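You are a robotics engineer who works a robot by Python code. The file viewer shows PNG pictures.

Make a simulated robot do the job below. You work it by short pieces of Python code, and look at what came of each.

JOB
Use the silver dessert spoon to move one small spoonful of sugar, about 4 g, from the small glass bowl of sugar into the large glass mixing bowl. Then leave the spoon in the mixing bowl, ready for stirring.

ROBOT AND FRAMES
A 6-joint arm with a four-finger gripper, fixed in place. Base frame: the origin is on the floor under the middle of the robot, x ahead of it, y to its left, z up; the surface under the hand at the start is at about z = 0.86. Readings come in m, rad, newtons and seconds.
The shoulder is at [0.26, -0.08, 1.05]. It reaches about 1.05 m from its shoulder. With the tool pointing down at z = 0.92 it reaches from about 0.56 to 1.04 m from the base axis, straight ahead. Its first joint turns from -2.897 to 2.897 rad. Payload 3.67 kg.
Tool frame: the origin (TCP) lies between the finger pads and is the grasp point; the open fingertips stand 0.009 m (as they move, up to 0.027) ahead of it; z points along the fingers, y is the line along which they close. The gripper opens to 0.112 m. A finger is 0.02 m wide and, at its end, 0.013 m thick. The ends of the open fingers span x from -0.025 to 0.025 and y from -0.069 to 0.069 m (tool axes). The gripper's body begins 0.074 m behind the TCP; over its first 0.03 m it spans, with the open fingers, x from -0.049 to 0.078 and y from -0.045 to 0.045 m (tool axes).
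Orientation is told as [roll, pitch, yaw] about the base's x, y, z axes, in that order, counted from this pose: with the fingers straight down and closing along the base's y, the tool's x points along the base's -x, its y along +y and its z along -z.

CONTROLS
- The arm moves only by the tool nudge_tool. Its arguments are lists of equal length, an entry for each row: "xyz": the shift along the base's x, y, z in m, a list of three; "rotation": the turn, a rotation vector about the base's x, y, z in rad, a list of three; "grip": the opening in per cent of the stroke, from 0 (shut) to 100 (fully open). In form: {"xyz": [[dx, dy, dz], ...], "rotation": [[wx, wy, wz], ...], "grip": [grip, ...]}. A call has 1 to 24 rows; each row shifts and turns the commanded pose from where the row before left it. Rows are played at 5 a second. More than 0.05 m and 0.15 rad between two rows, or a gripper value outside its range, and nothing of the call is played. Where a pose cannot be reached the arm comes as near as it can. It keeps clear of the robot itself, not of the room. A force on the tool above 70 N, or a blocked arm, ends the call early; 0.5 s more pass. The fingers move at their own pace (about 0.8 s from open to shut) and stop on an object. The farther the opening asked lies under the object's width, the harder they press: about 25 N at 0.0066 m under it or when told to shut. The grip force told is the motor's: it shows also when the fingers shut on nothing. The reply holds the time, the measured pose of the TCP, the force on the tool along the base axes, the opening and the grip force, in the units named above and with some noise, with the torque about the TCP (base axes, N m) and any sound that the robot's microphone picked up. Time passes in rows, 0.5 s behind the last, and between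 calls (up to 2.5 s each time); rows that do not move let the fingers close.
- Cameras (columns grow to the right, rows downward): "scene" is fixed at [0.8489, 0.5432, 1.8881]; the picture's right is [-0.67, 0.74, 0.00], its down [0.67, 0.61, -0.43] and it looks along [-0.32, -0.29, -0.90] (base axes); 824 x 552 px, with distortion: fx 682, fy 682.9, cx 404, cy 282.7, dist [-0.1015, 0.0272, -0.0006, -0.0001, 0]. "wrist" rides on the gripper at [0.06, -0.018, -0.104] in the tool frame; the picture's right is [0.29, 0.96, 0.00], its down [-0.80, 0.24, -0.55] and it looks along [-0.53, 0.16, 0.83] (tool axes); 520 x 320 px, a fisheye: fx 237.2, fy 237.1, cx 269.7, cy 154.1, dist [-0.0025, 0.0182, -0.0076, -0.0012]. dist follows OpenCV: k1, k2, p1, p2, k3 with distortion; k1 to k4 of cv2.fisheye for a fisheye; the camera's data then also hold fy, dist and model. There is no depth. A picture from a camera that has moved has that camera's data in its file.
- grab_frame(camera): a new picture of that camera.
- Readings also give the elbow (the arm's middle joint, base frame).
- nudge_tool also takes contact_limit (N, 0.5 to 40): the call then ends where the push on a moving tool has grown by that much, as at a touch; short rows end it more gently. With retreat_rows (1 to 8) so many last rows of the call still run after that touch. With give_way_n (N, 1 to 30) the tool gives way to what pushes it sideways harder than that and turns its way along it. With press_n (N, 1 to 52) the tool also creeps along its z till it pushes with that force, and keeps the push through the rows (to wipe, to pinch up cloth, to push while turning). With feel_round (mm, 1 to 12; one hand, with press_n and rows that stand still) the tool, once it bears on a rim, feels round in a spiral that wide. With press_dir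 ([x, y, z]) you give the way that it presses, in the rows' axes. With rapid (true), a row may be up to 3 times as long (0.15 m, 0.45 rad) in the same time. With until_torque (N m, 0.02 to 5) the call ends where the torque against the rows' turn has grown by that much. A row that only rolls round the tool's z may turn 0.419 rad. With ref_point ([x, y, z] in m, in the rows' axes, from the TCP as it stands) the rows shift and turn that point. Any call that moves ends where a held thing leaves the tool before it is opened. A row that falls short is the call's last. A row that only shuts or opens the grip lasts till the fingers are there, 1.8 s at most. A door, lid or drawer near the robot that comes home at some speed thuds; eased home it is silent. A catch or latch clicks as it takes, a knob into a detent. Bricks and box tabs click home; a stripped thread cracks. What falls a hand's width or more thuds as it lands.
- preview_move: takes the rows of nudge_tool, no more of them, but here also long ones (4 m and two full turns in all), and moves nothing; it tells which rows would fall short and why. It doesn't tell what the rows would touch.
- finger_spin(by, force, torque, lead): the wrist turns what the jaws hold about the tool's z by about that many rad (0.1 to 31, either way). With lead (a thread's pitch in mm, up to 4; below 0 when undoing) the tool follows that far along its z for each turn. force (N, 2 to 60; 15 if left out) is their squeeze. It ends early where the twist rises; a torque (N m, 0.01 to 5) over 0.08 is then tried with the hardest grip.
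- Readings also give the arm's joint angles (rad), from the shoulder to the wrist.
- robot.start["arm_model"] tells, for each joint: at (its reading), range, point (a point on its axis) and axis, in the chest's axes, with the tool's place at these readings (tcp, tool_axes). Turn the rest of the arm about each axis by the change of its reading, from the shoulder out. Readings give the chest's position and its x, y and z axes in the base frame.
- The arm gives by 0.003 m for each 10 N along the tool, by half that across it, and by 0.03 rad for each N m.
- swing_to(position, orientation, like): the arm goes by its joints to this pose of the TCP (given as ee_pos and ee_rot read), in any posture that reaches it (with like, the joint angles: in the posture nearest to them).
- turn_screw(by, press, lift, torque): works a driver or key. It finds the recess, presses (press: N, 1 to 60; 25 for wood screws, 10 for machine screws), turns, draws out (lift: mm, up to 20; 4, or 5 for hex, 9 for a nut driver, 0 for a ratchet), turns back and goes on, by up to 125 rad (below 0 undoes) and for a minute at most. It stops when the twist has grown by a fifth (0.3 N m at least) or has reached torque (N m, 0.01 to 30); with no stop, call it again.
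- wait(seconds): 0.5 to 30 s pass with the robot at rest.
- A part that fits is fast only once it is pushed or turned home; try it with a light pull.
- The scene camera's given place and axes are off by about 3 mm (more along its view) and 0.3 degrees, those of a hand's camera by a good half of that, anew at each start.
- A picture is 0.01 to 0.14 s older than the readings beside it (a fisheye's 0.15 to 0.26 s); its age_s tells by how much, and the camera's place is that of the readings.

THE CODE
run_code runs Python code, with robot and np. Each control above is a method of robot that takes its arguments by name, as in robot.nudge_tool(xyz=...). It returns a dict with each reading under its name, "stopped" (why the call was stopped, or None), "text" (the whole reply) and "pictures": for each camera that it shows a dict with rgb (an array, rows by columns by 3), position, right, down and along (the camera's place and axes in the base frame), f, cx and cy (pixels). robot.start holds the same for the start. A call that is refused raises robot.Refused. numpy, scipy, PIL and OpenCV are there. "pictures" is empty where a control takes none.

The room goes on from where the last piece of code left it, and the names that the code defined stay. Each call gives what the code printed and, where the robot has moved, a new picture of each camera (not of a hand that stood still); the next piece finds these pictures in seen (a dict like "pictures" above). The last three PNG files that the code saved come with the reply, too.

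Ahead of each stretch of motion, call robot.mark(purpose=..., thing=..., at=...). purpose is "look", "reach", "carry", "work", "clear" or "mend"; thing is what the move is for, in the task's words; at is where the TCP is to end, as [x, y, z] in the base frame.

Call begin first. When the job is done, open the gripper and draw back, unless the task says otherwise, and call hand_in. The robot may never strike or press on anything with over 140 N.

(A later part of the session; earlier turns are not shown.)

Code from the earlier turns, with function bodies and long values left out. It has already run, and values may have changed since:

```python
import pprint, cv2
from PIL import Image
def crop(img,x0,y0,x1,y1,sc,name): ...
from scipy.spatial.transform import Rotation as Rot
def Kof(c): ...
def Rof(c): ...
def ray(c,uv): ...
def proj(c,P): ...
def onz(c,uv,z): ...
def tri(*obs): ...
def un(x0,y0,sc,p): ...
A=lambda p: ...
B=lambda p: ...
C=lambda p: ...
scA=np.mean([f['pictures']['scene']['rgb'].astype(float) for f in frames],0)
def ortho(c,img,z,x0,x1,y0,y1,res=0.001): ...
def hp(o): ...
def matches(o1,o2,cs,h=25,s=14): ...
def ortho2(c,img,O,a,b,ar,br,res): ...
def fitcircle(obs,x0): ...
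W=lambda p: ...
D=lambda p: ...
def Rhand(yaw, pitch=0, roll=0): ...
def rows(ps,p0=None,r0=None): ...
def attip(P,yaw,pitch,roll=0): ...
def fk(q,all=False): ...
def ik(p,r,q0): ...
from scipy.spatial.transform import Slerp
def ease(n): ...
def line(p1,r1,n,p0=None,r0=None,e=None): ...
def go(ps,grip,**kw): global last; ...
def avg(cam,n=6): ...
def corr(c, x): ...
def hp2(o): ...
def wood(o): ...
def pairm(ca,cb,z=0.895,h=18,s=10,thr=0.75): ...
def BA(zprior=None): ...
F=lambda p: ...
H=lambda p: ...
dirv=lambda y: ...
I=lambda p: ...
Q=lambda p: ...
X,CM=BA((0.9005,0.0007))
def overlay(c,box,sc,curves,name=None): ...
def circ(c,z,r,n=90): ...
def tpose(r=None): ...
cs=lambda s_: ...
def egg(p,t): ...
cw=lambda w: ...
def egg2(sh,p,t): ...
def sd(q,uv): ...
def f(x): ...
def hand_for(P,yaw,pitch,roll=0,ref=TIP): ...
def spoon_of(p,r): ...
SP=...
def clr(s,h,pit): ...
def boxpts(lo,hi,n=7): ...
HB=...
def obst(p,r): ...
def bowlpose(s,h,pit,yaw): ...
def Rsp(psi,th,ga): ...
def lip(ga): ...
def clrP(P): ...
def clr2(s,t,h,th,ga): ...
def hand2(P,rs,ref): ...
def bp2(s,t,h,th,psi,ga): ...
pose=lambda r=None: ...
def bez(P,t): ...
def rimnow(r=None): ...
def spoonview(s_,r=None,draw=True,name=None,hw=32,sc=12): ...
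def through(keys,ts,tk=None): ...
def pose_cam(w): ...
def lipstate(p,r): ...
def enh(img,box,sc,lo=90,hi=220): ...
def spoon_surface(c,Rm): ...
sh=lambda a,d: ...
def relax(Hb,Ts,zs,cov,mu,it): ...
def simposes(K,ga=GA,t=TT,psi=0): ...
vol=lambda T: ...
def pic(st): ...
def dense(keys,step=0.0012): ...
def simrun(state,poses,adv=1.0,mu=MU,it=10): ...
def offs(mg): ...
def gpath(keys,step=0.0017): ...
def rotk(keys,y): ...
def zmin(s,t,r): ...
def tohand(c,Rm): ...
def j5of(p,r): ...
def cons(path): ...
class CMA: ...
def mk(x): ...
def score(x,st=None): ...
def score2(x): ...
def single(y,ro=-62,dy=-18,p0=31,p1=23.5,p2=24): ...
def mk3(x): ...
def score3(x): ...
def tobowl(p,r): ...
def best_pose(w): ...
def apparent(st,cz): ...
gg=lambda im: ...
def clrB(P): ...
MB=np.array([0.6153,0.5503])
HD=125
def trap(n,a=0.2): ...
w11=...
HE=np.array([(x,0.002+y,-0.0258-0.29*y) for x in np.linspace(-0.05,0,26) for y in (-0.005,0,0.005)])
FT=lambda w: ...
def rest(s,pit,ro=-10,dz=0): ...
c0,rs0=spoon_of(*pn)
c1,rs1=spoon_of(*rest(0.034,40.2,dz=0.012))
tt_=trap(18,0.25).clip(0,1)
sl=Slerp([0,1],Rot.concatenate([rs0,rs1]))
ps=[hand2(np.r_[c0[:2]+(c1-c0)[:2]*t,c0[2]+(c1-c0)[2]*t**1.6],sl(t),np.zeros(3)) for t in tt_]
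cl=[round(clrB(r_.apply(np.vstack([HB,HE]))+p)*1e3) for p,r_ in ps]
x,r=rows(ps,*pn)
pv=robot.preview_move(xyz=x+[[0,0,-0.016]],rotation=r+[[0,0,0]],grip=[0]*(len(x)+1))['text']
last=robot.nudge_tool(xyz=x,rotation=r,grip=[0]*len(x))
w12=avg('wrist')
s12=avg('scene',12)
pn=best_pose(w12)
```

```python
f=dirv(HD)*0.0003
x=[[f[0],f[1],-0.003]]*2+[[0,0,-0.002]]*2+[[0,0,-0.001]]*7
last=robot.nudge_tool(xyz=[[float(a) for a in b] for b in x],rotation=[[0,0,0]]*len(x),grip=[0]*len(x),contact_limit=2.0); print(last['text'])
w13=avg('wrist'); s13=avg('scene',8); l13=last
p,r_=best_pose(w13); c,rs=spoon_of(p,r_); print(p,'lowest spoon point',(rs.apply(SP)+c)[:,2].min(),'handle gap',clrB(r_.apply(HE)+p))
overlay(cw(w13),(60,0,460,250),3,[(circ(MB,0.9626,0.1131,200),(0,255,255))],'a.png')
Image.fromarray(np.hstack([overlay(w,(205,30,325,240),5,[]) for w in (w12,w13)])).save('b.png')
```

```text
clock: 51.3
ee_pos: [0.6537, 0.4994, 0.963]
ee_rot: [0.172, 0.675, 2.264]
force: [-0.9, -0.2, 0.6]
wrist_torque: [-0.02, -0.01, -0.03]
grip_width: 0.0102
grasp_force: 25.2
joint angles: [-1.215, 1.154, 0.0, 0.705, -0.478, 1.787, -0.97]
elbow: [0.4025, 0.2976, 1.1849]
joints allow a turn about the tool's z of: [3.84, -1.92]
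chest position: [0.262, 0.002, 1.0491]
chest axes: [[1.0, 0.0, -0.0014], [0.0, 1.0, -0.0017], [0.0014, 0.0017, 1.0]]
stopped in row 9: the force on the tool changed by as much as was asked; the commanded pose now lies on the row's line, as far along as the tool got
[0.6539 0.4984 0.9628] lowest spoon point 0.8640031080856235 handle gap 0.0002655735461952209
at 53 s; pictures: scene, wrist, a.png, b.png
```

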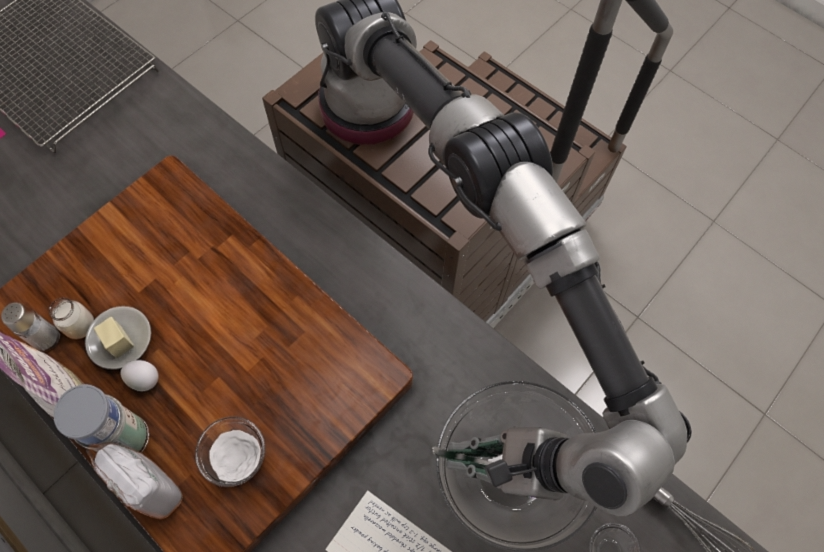

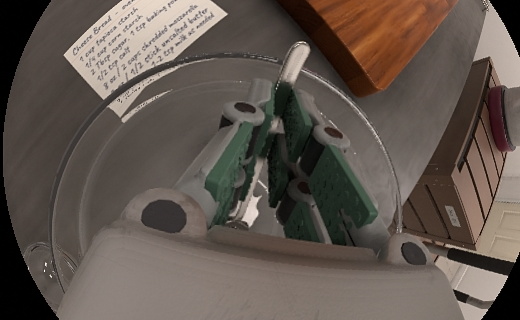

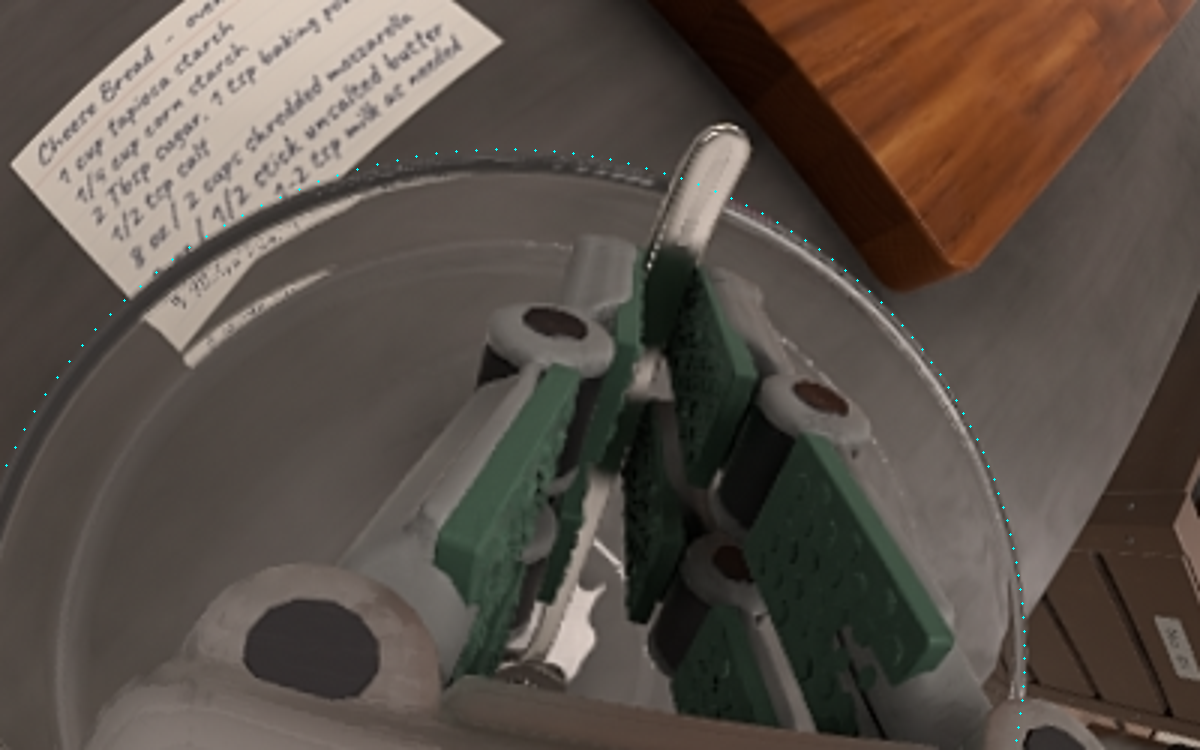

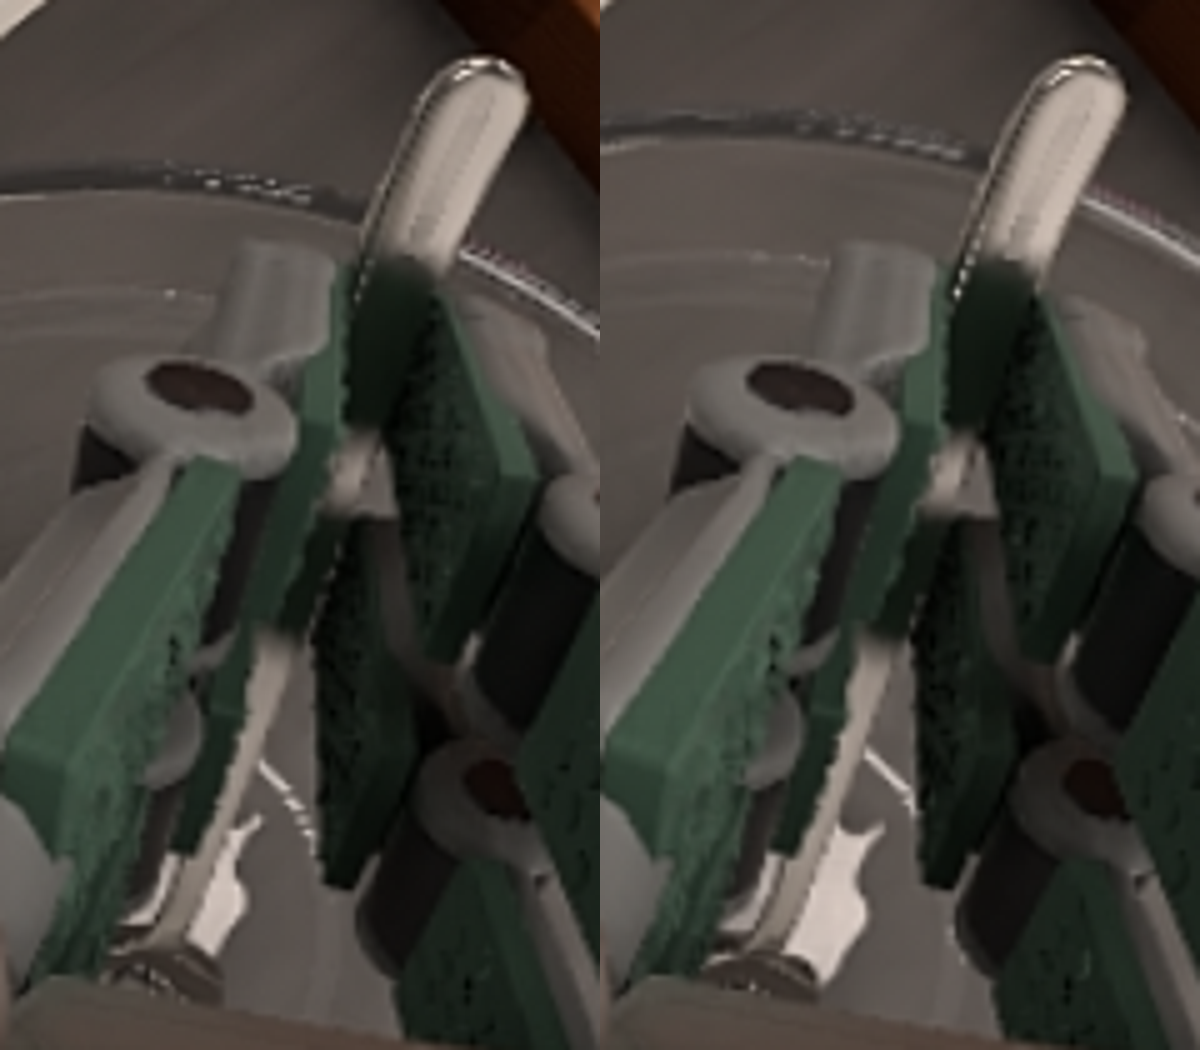

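```python
p0,r0=best_pose(w13); up=r0.apply([0,0,1]); p1=np.array([0.56,0.36,1.13]); r1=Rhand(115,0,0)
sl=Slerp([0,1],Rot.concatenate([r0,r1]))
ps=[(p0,r0)]*3+[(bez([p0,p0+0.05*up,p0+0.02*up+[0,0,0.14],p1],t),sl(np.clip((t-0.1)/0.9,0,1))) for t in ease(18)]
gr=[14,22,26]+[26]*5+list(np.linspace(30,100,13))
print([round(clrB(r_.apply(np.vstack([HB,FT(g*0.00112)]))+p)*1e3) for (p,r_),g in zip(ps,gr)])
x,r=rows(ps,p0,r0); gr=[float(g) for g in gr]; pv=robot.preview_move(xyz=x,rotation=r,grip=gr)['text']; print(pv)
if 'every row' in pv:
    robot.mark(purpose='clear',thing='silver dessert spoon',at=[float(a) for a in p1])
    last=robot.nudge_tool(xyz=x,rotation=r,grip=gr); print(last['text'])
    w14=avg('wrist'); s14=avg('scene',16)
    overlay(cs(s14),(420,370,620,552),5,[],'a.png'); overlay(w14,(100,40,400,250),4,[],'b.png')
    Image.fromarray((np.abs(s14['rgb']-scA).mean(2)*5).clip(0,255).astype(np.uint8)).save('c.png')
```

```text
[4, 3, 3, 4, 6, 10, 15, 23, 33, 46, 59, 73, 83, 94, 107, 118, 126, 132, 136, 139, 140]
every row is in reach
clock: 60.8
ee_pos: [0.5606, 0.3594, 1.13]
ee_rot: [0.004, 0.001, 2.01]
force: [-1.7, -0.3, -0.3]
wrist_torque: [0.0, -0.01, 0.01]
grip_width: 0.1119
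grasp_force: 0.0
joint angles: [-1.105, 0.284, 0.0, 1.6, 0.002, 1.258, -0.906]
elbow: [0.3318, 0.0602, 1.449]
joints allow a turn about the tool's z of: [3.84, -2.094]
chest position: [0.261, 0.0003, 1.0497]
chest axes: [[1.0, 0.0, -0.0013], [0.0, 1.0, -0.0007], [0.0013, 0.0007, 1.0]]
at 61 s; pictures: scene, wrist, a.png, b.png, c.png
```

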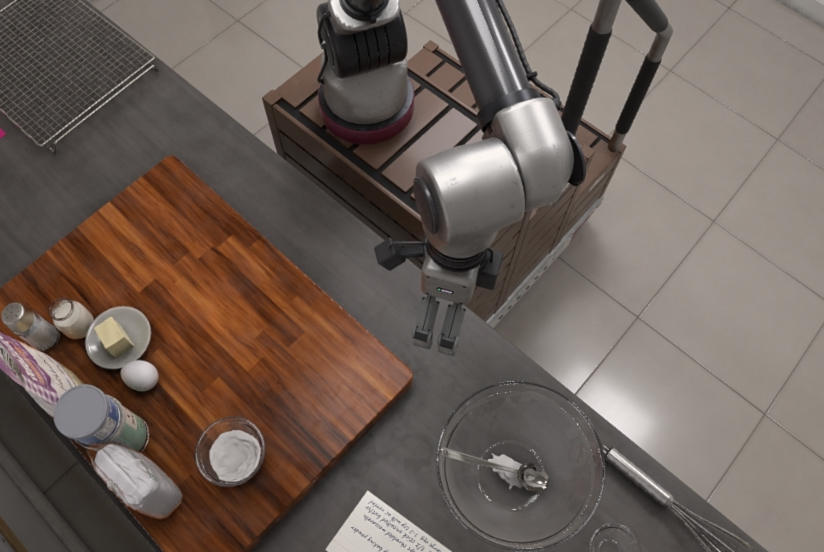

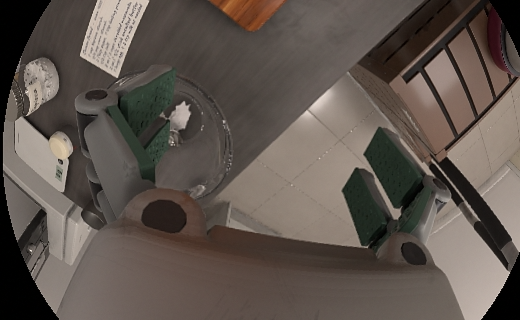

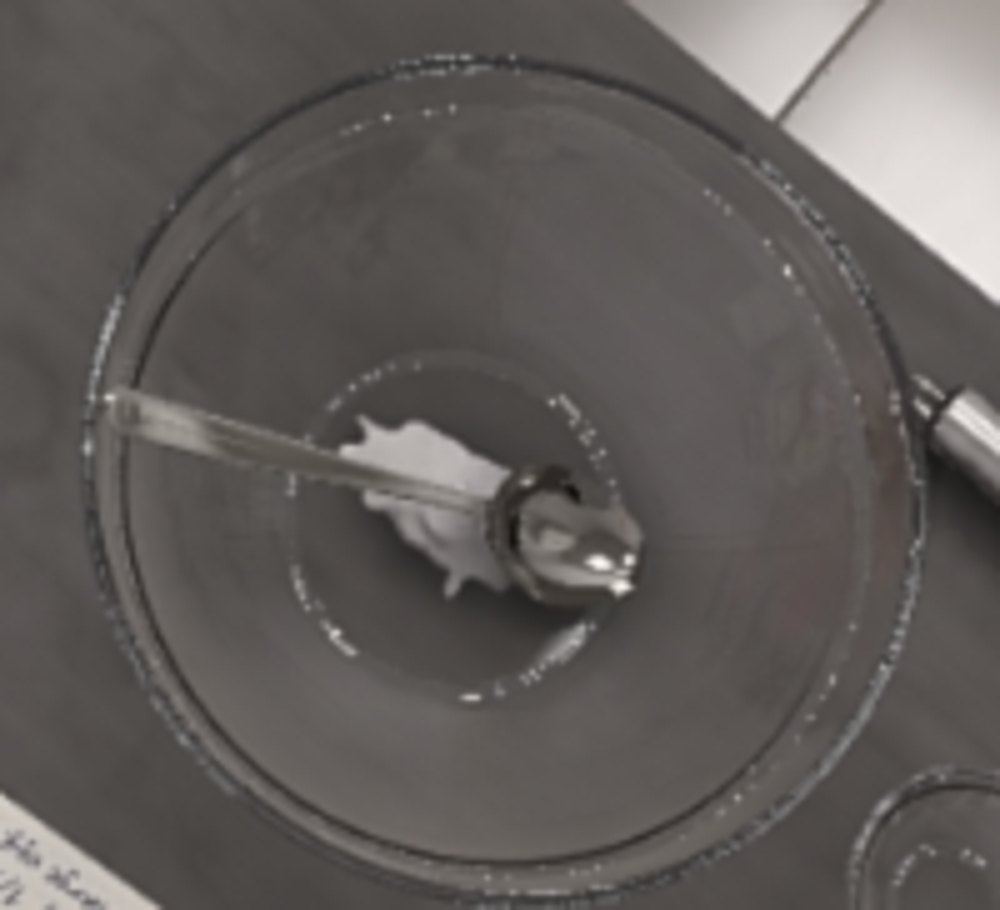

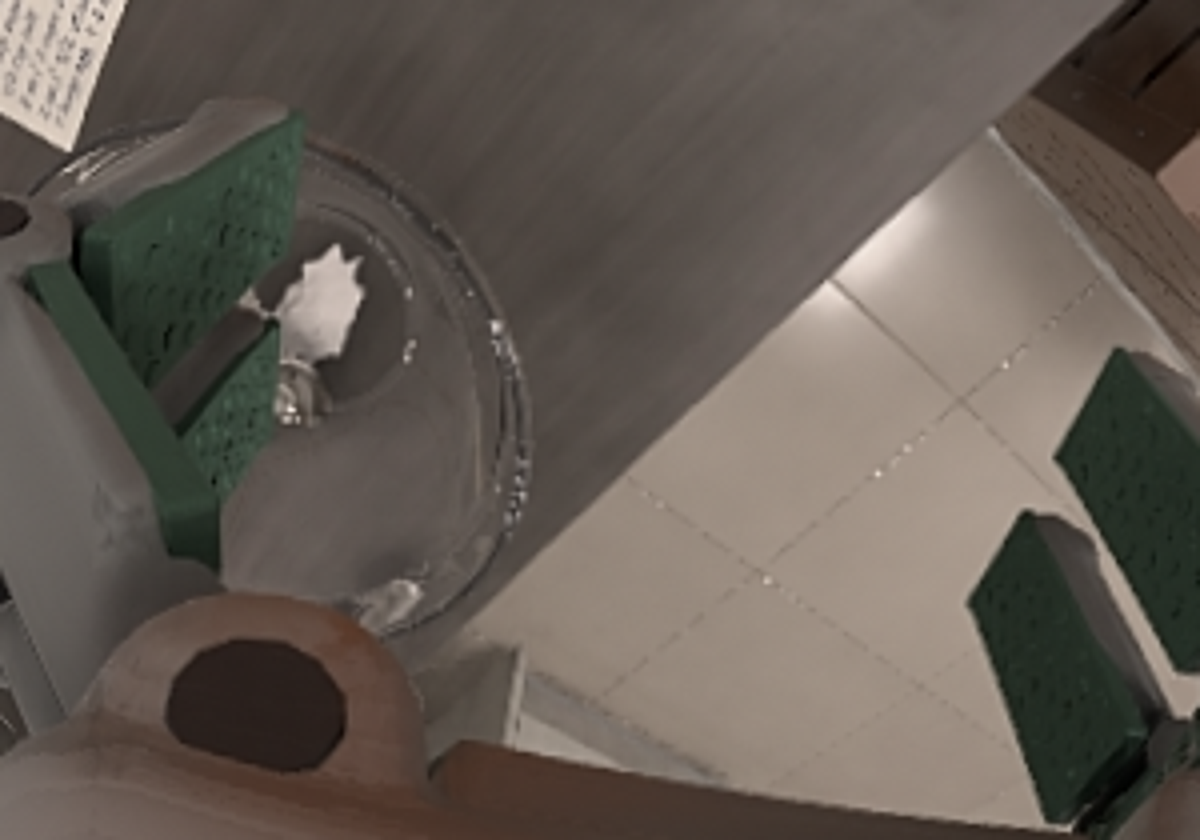

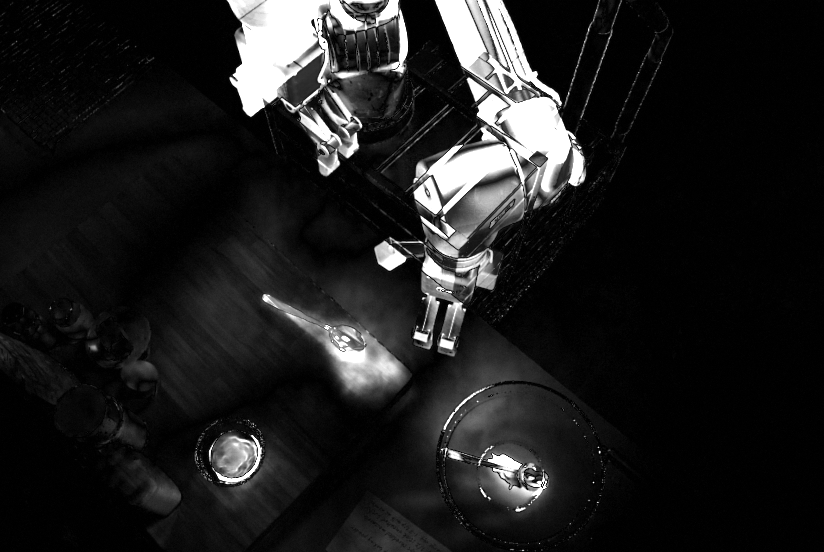

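```python
s15=avg('scene',16); print('change',np.abs(s15['rgb']-s14['rgb']).mean(2)[380:552,430:610].max())
msk_=np.zeros((552,824),np.uint8)
pl=un(420,370,5,[(340,452),(365,440),(360,418),(395,430),(415,420),(470,452),(510,468),(548,490),(550,545),(520,580),(500,592),(470,578),(448,595),(445,572),(405,542),(390,512),(365,505),(362,485)])
P=onz(CM['s'],np.vstack([np.linspace(a,b,6,endpoint=False) for a,b in zip(pl,np.roll(pl,-1,0))]),0.866)[:,:2]*1e3; ct=P.astype(np.float32)
d=np.array([cv2.pointPolygonTest(ct,(float(a),float(b)),True) for a in np.arange(570,660) for b in np.arange(500,600)]); d=d[d>0]
print('area',len(d),cv2.minAreaRect(ct)[1],'mL at repose',[round(d.sum()*mu/1e3,1) for mu in (0.6,0.7)])
print('handle end',[ (z,np.linalg.norm(onz(CM['s'],un(420,370,5,(105,408)),z)[:2]-MB).round(4)) for z in (0.945,0.955,0.963)],'tip',onz(CM['s'],un(420,370,5,(642,562)),0.872)-np.r_[MB,0])
```

```text
change 0.9791666666666666
area 1872 (42.19069290161133, 66.43523406982422) mL at repose [np.float64(7.4), np.float64(8.7)]
handle end [(0.945, np.float64(0.1087)), (0.955, np.float64(0.1089)), (0.963, np.float64(0.1091))] tip [-0.0271  0.0477  0.872 ]
at 61 s; pictures: none, as the robot has not moved
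```

Request:
hand_in()

```text
Handed in.
```

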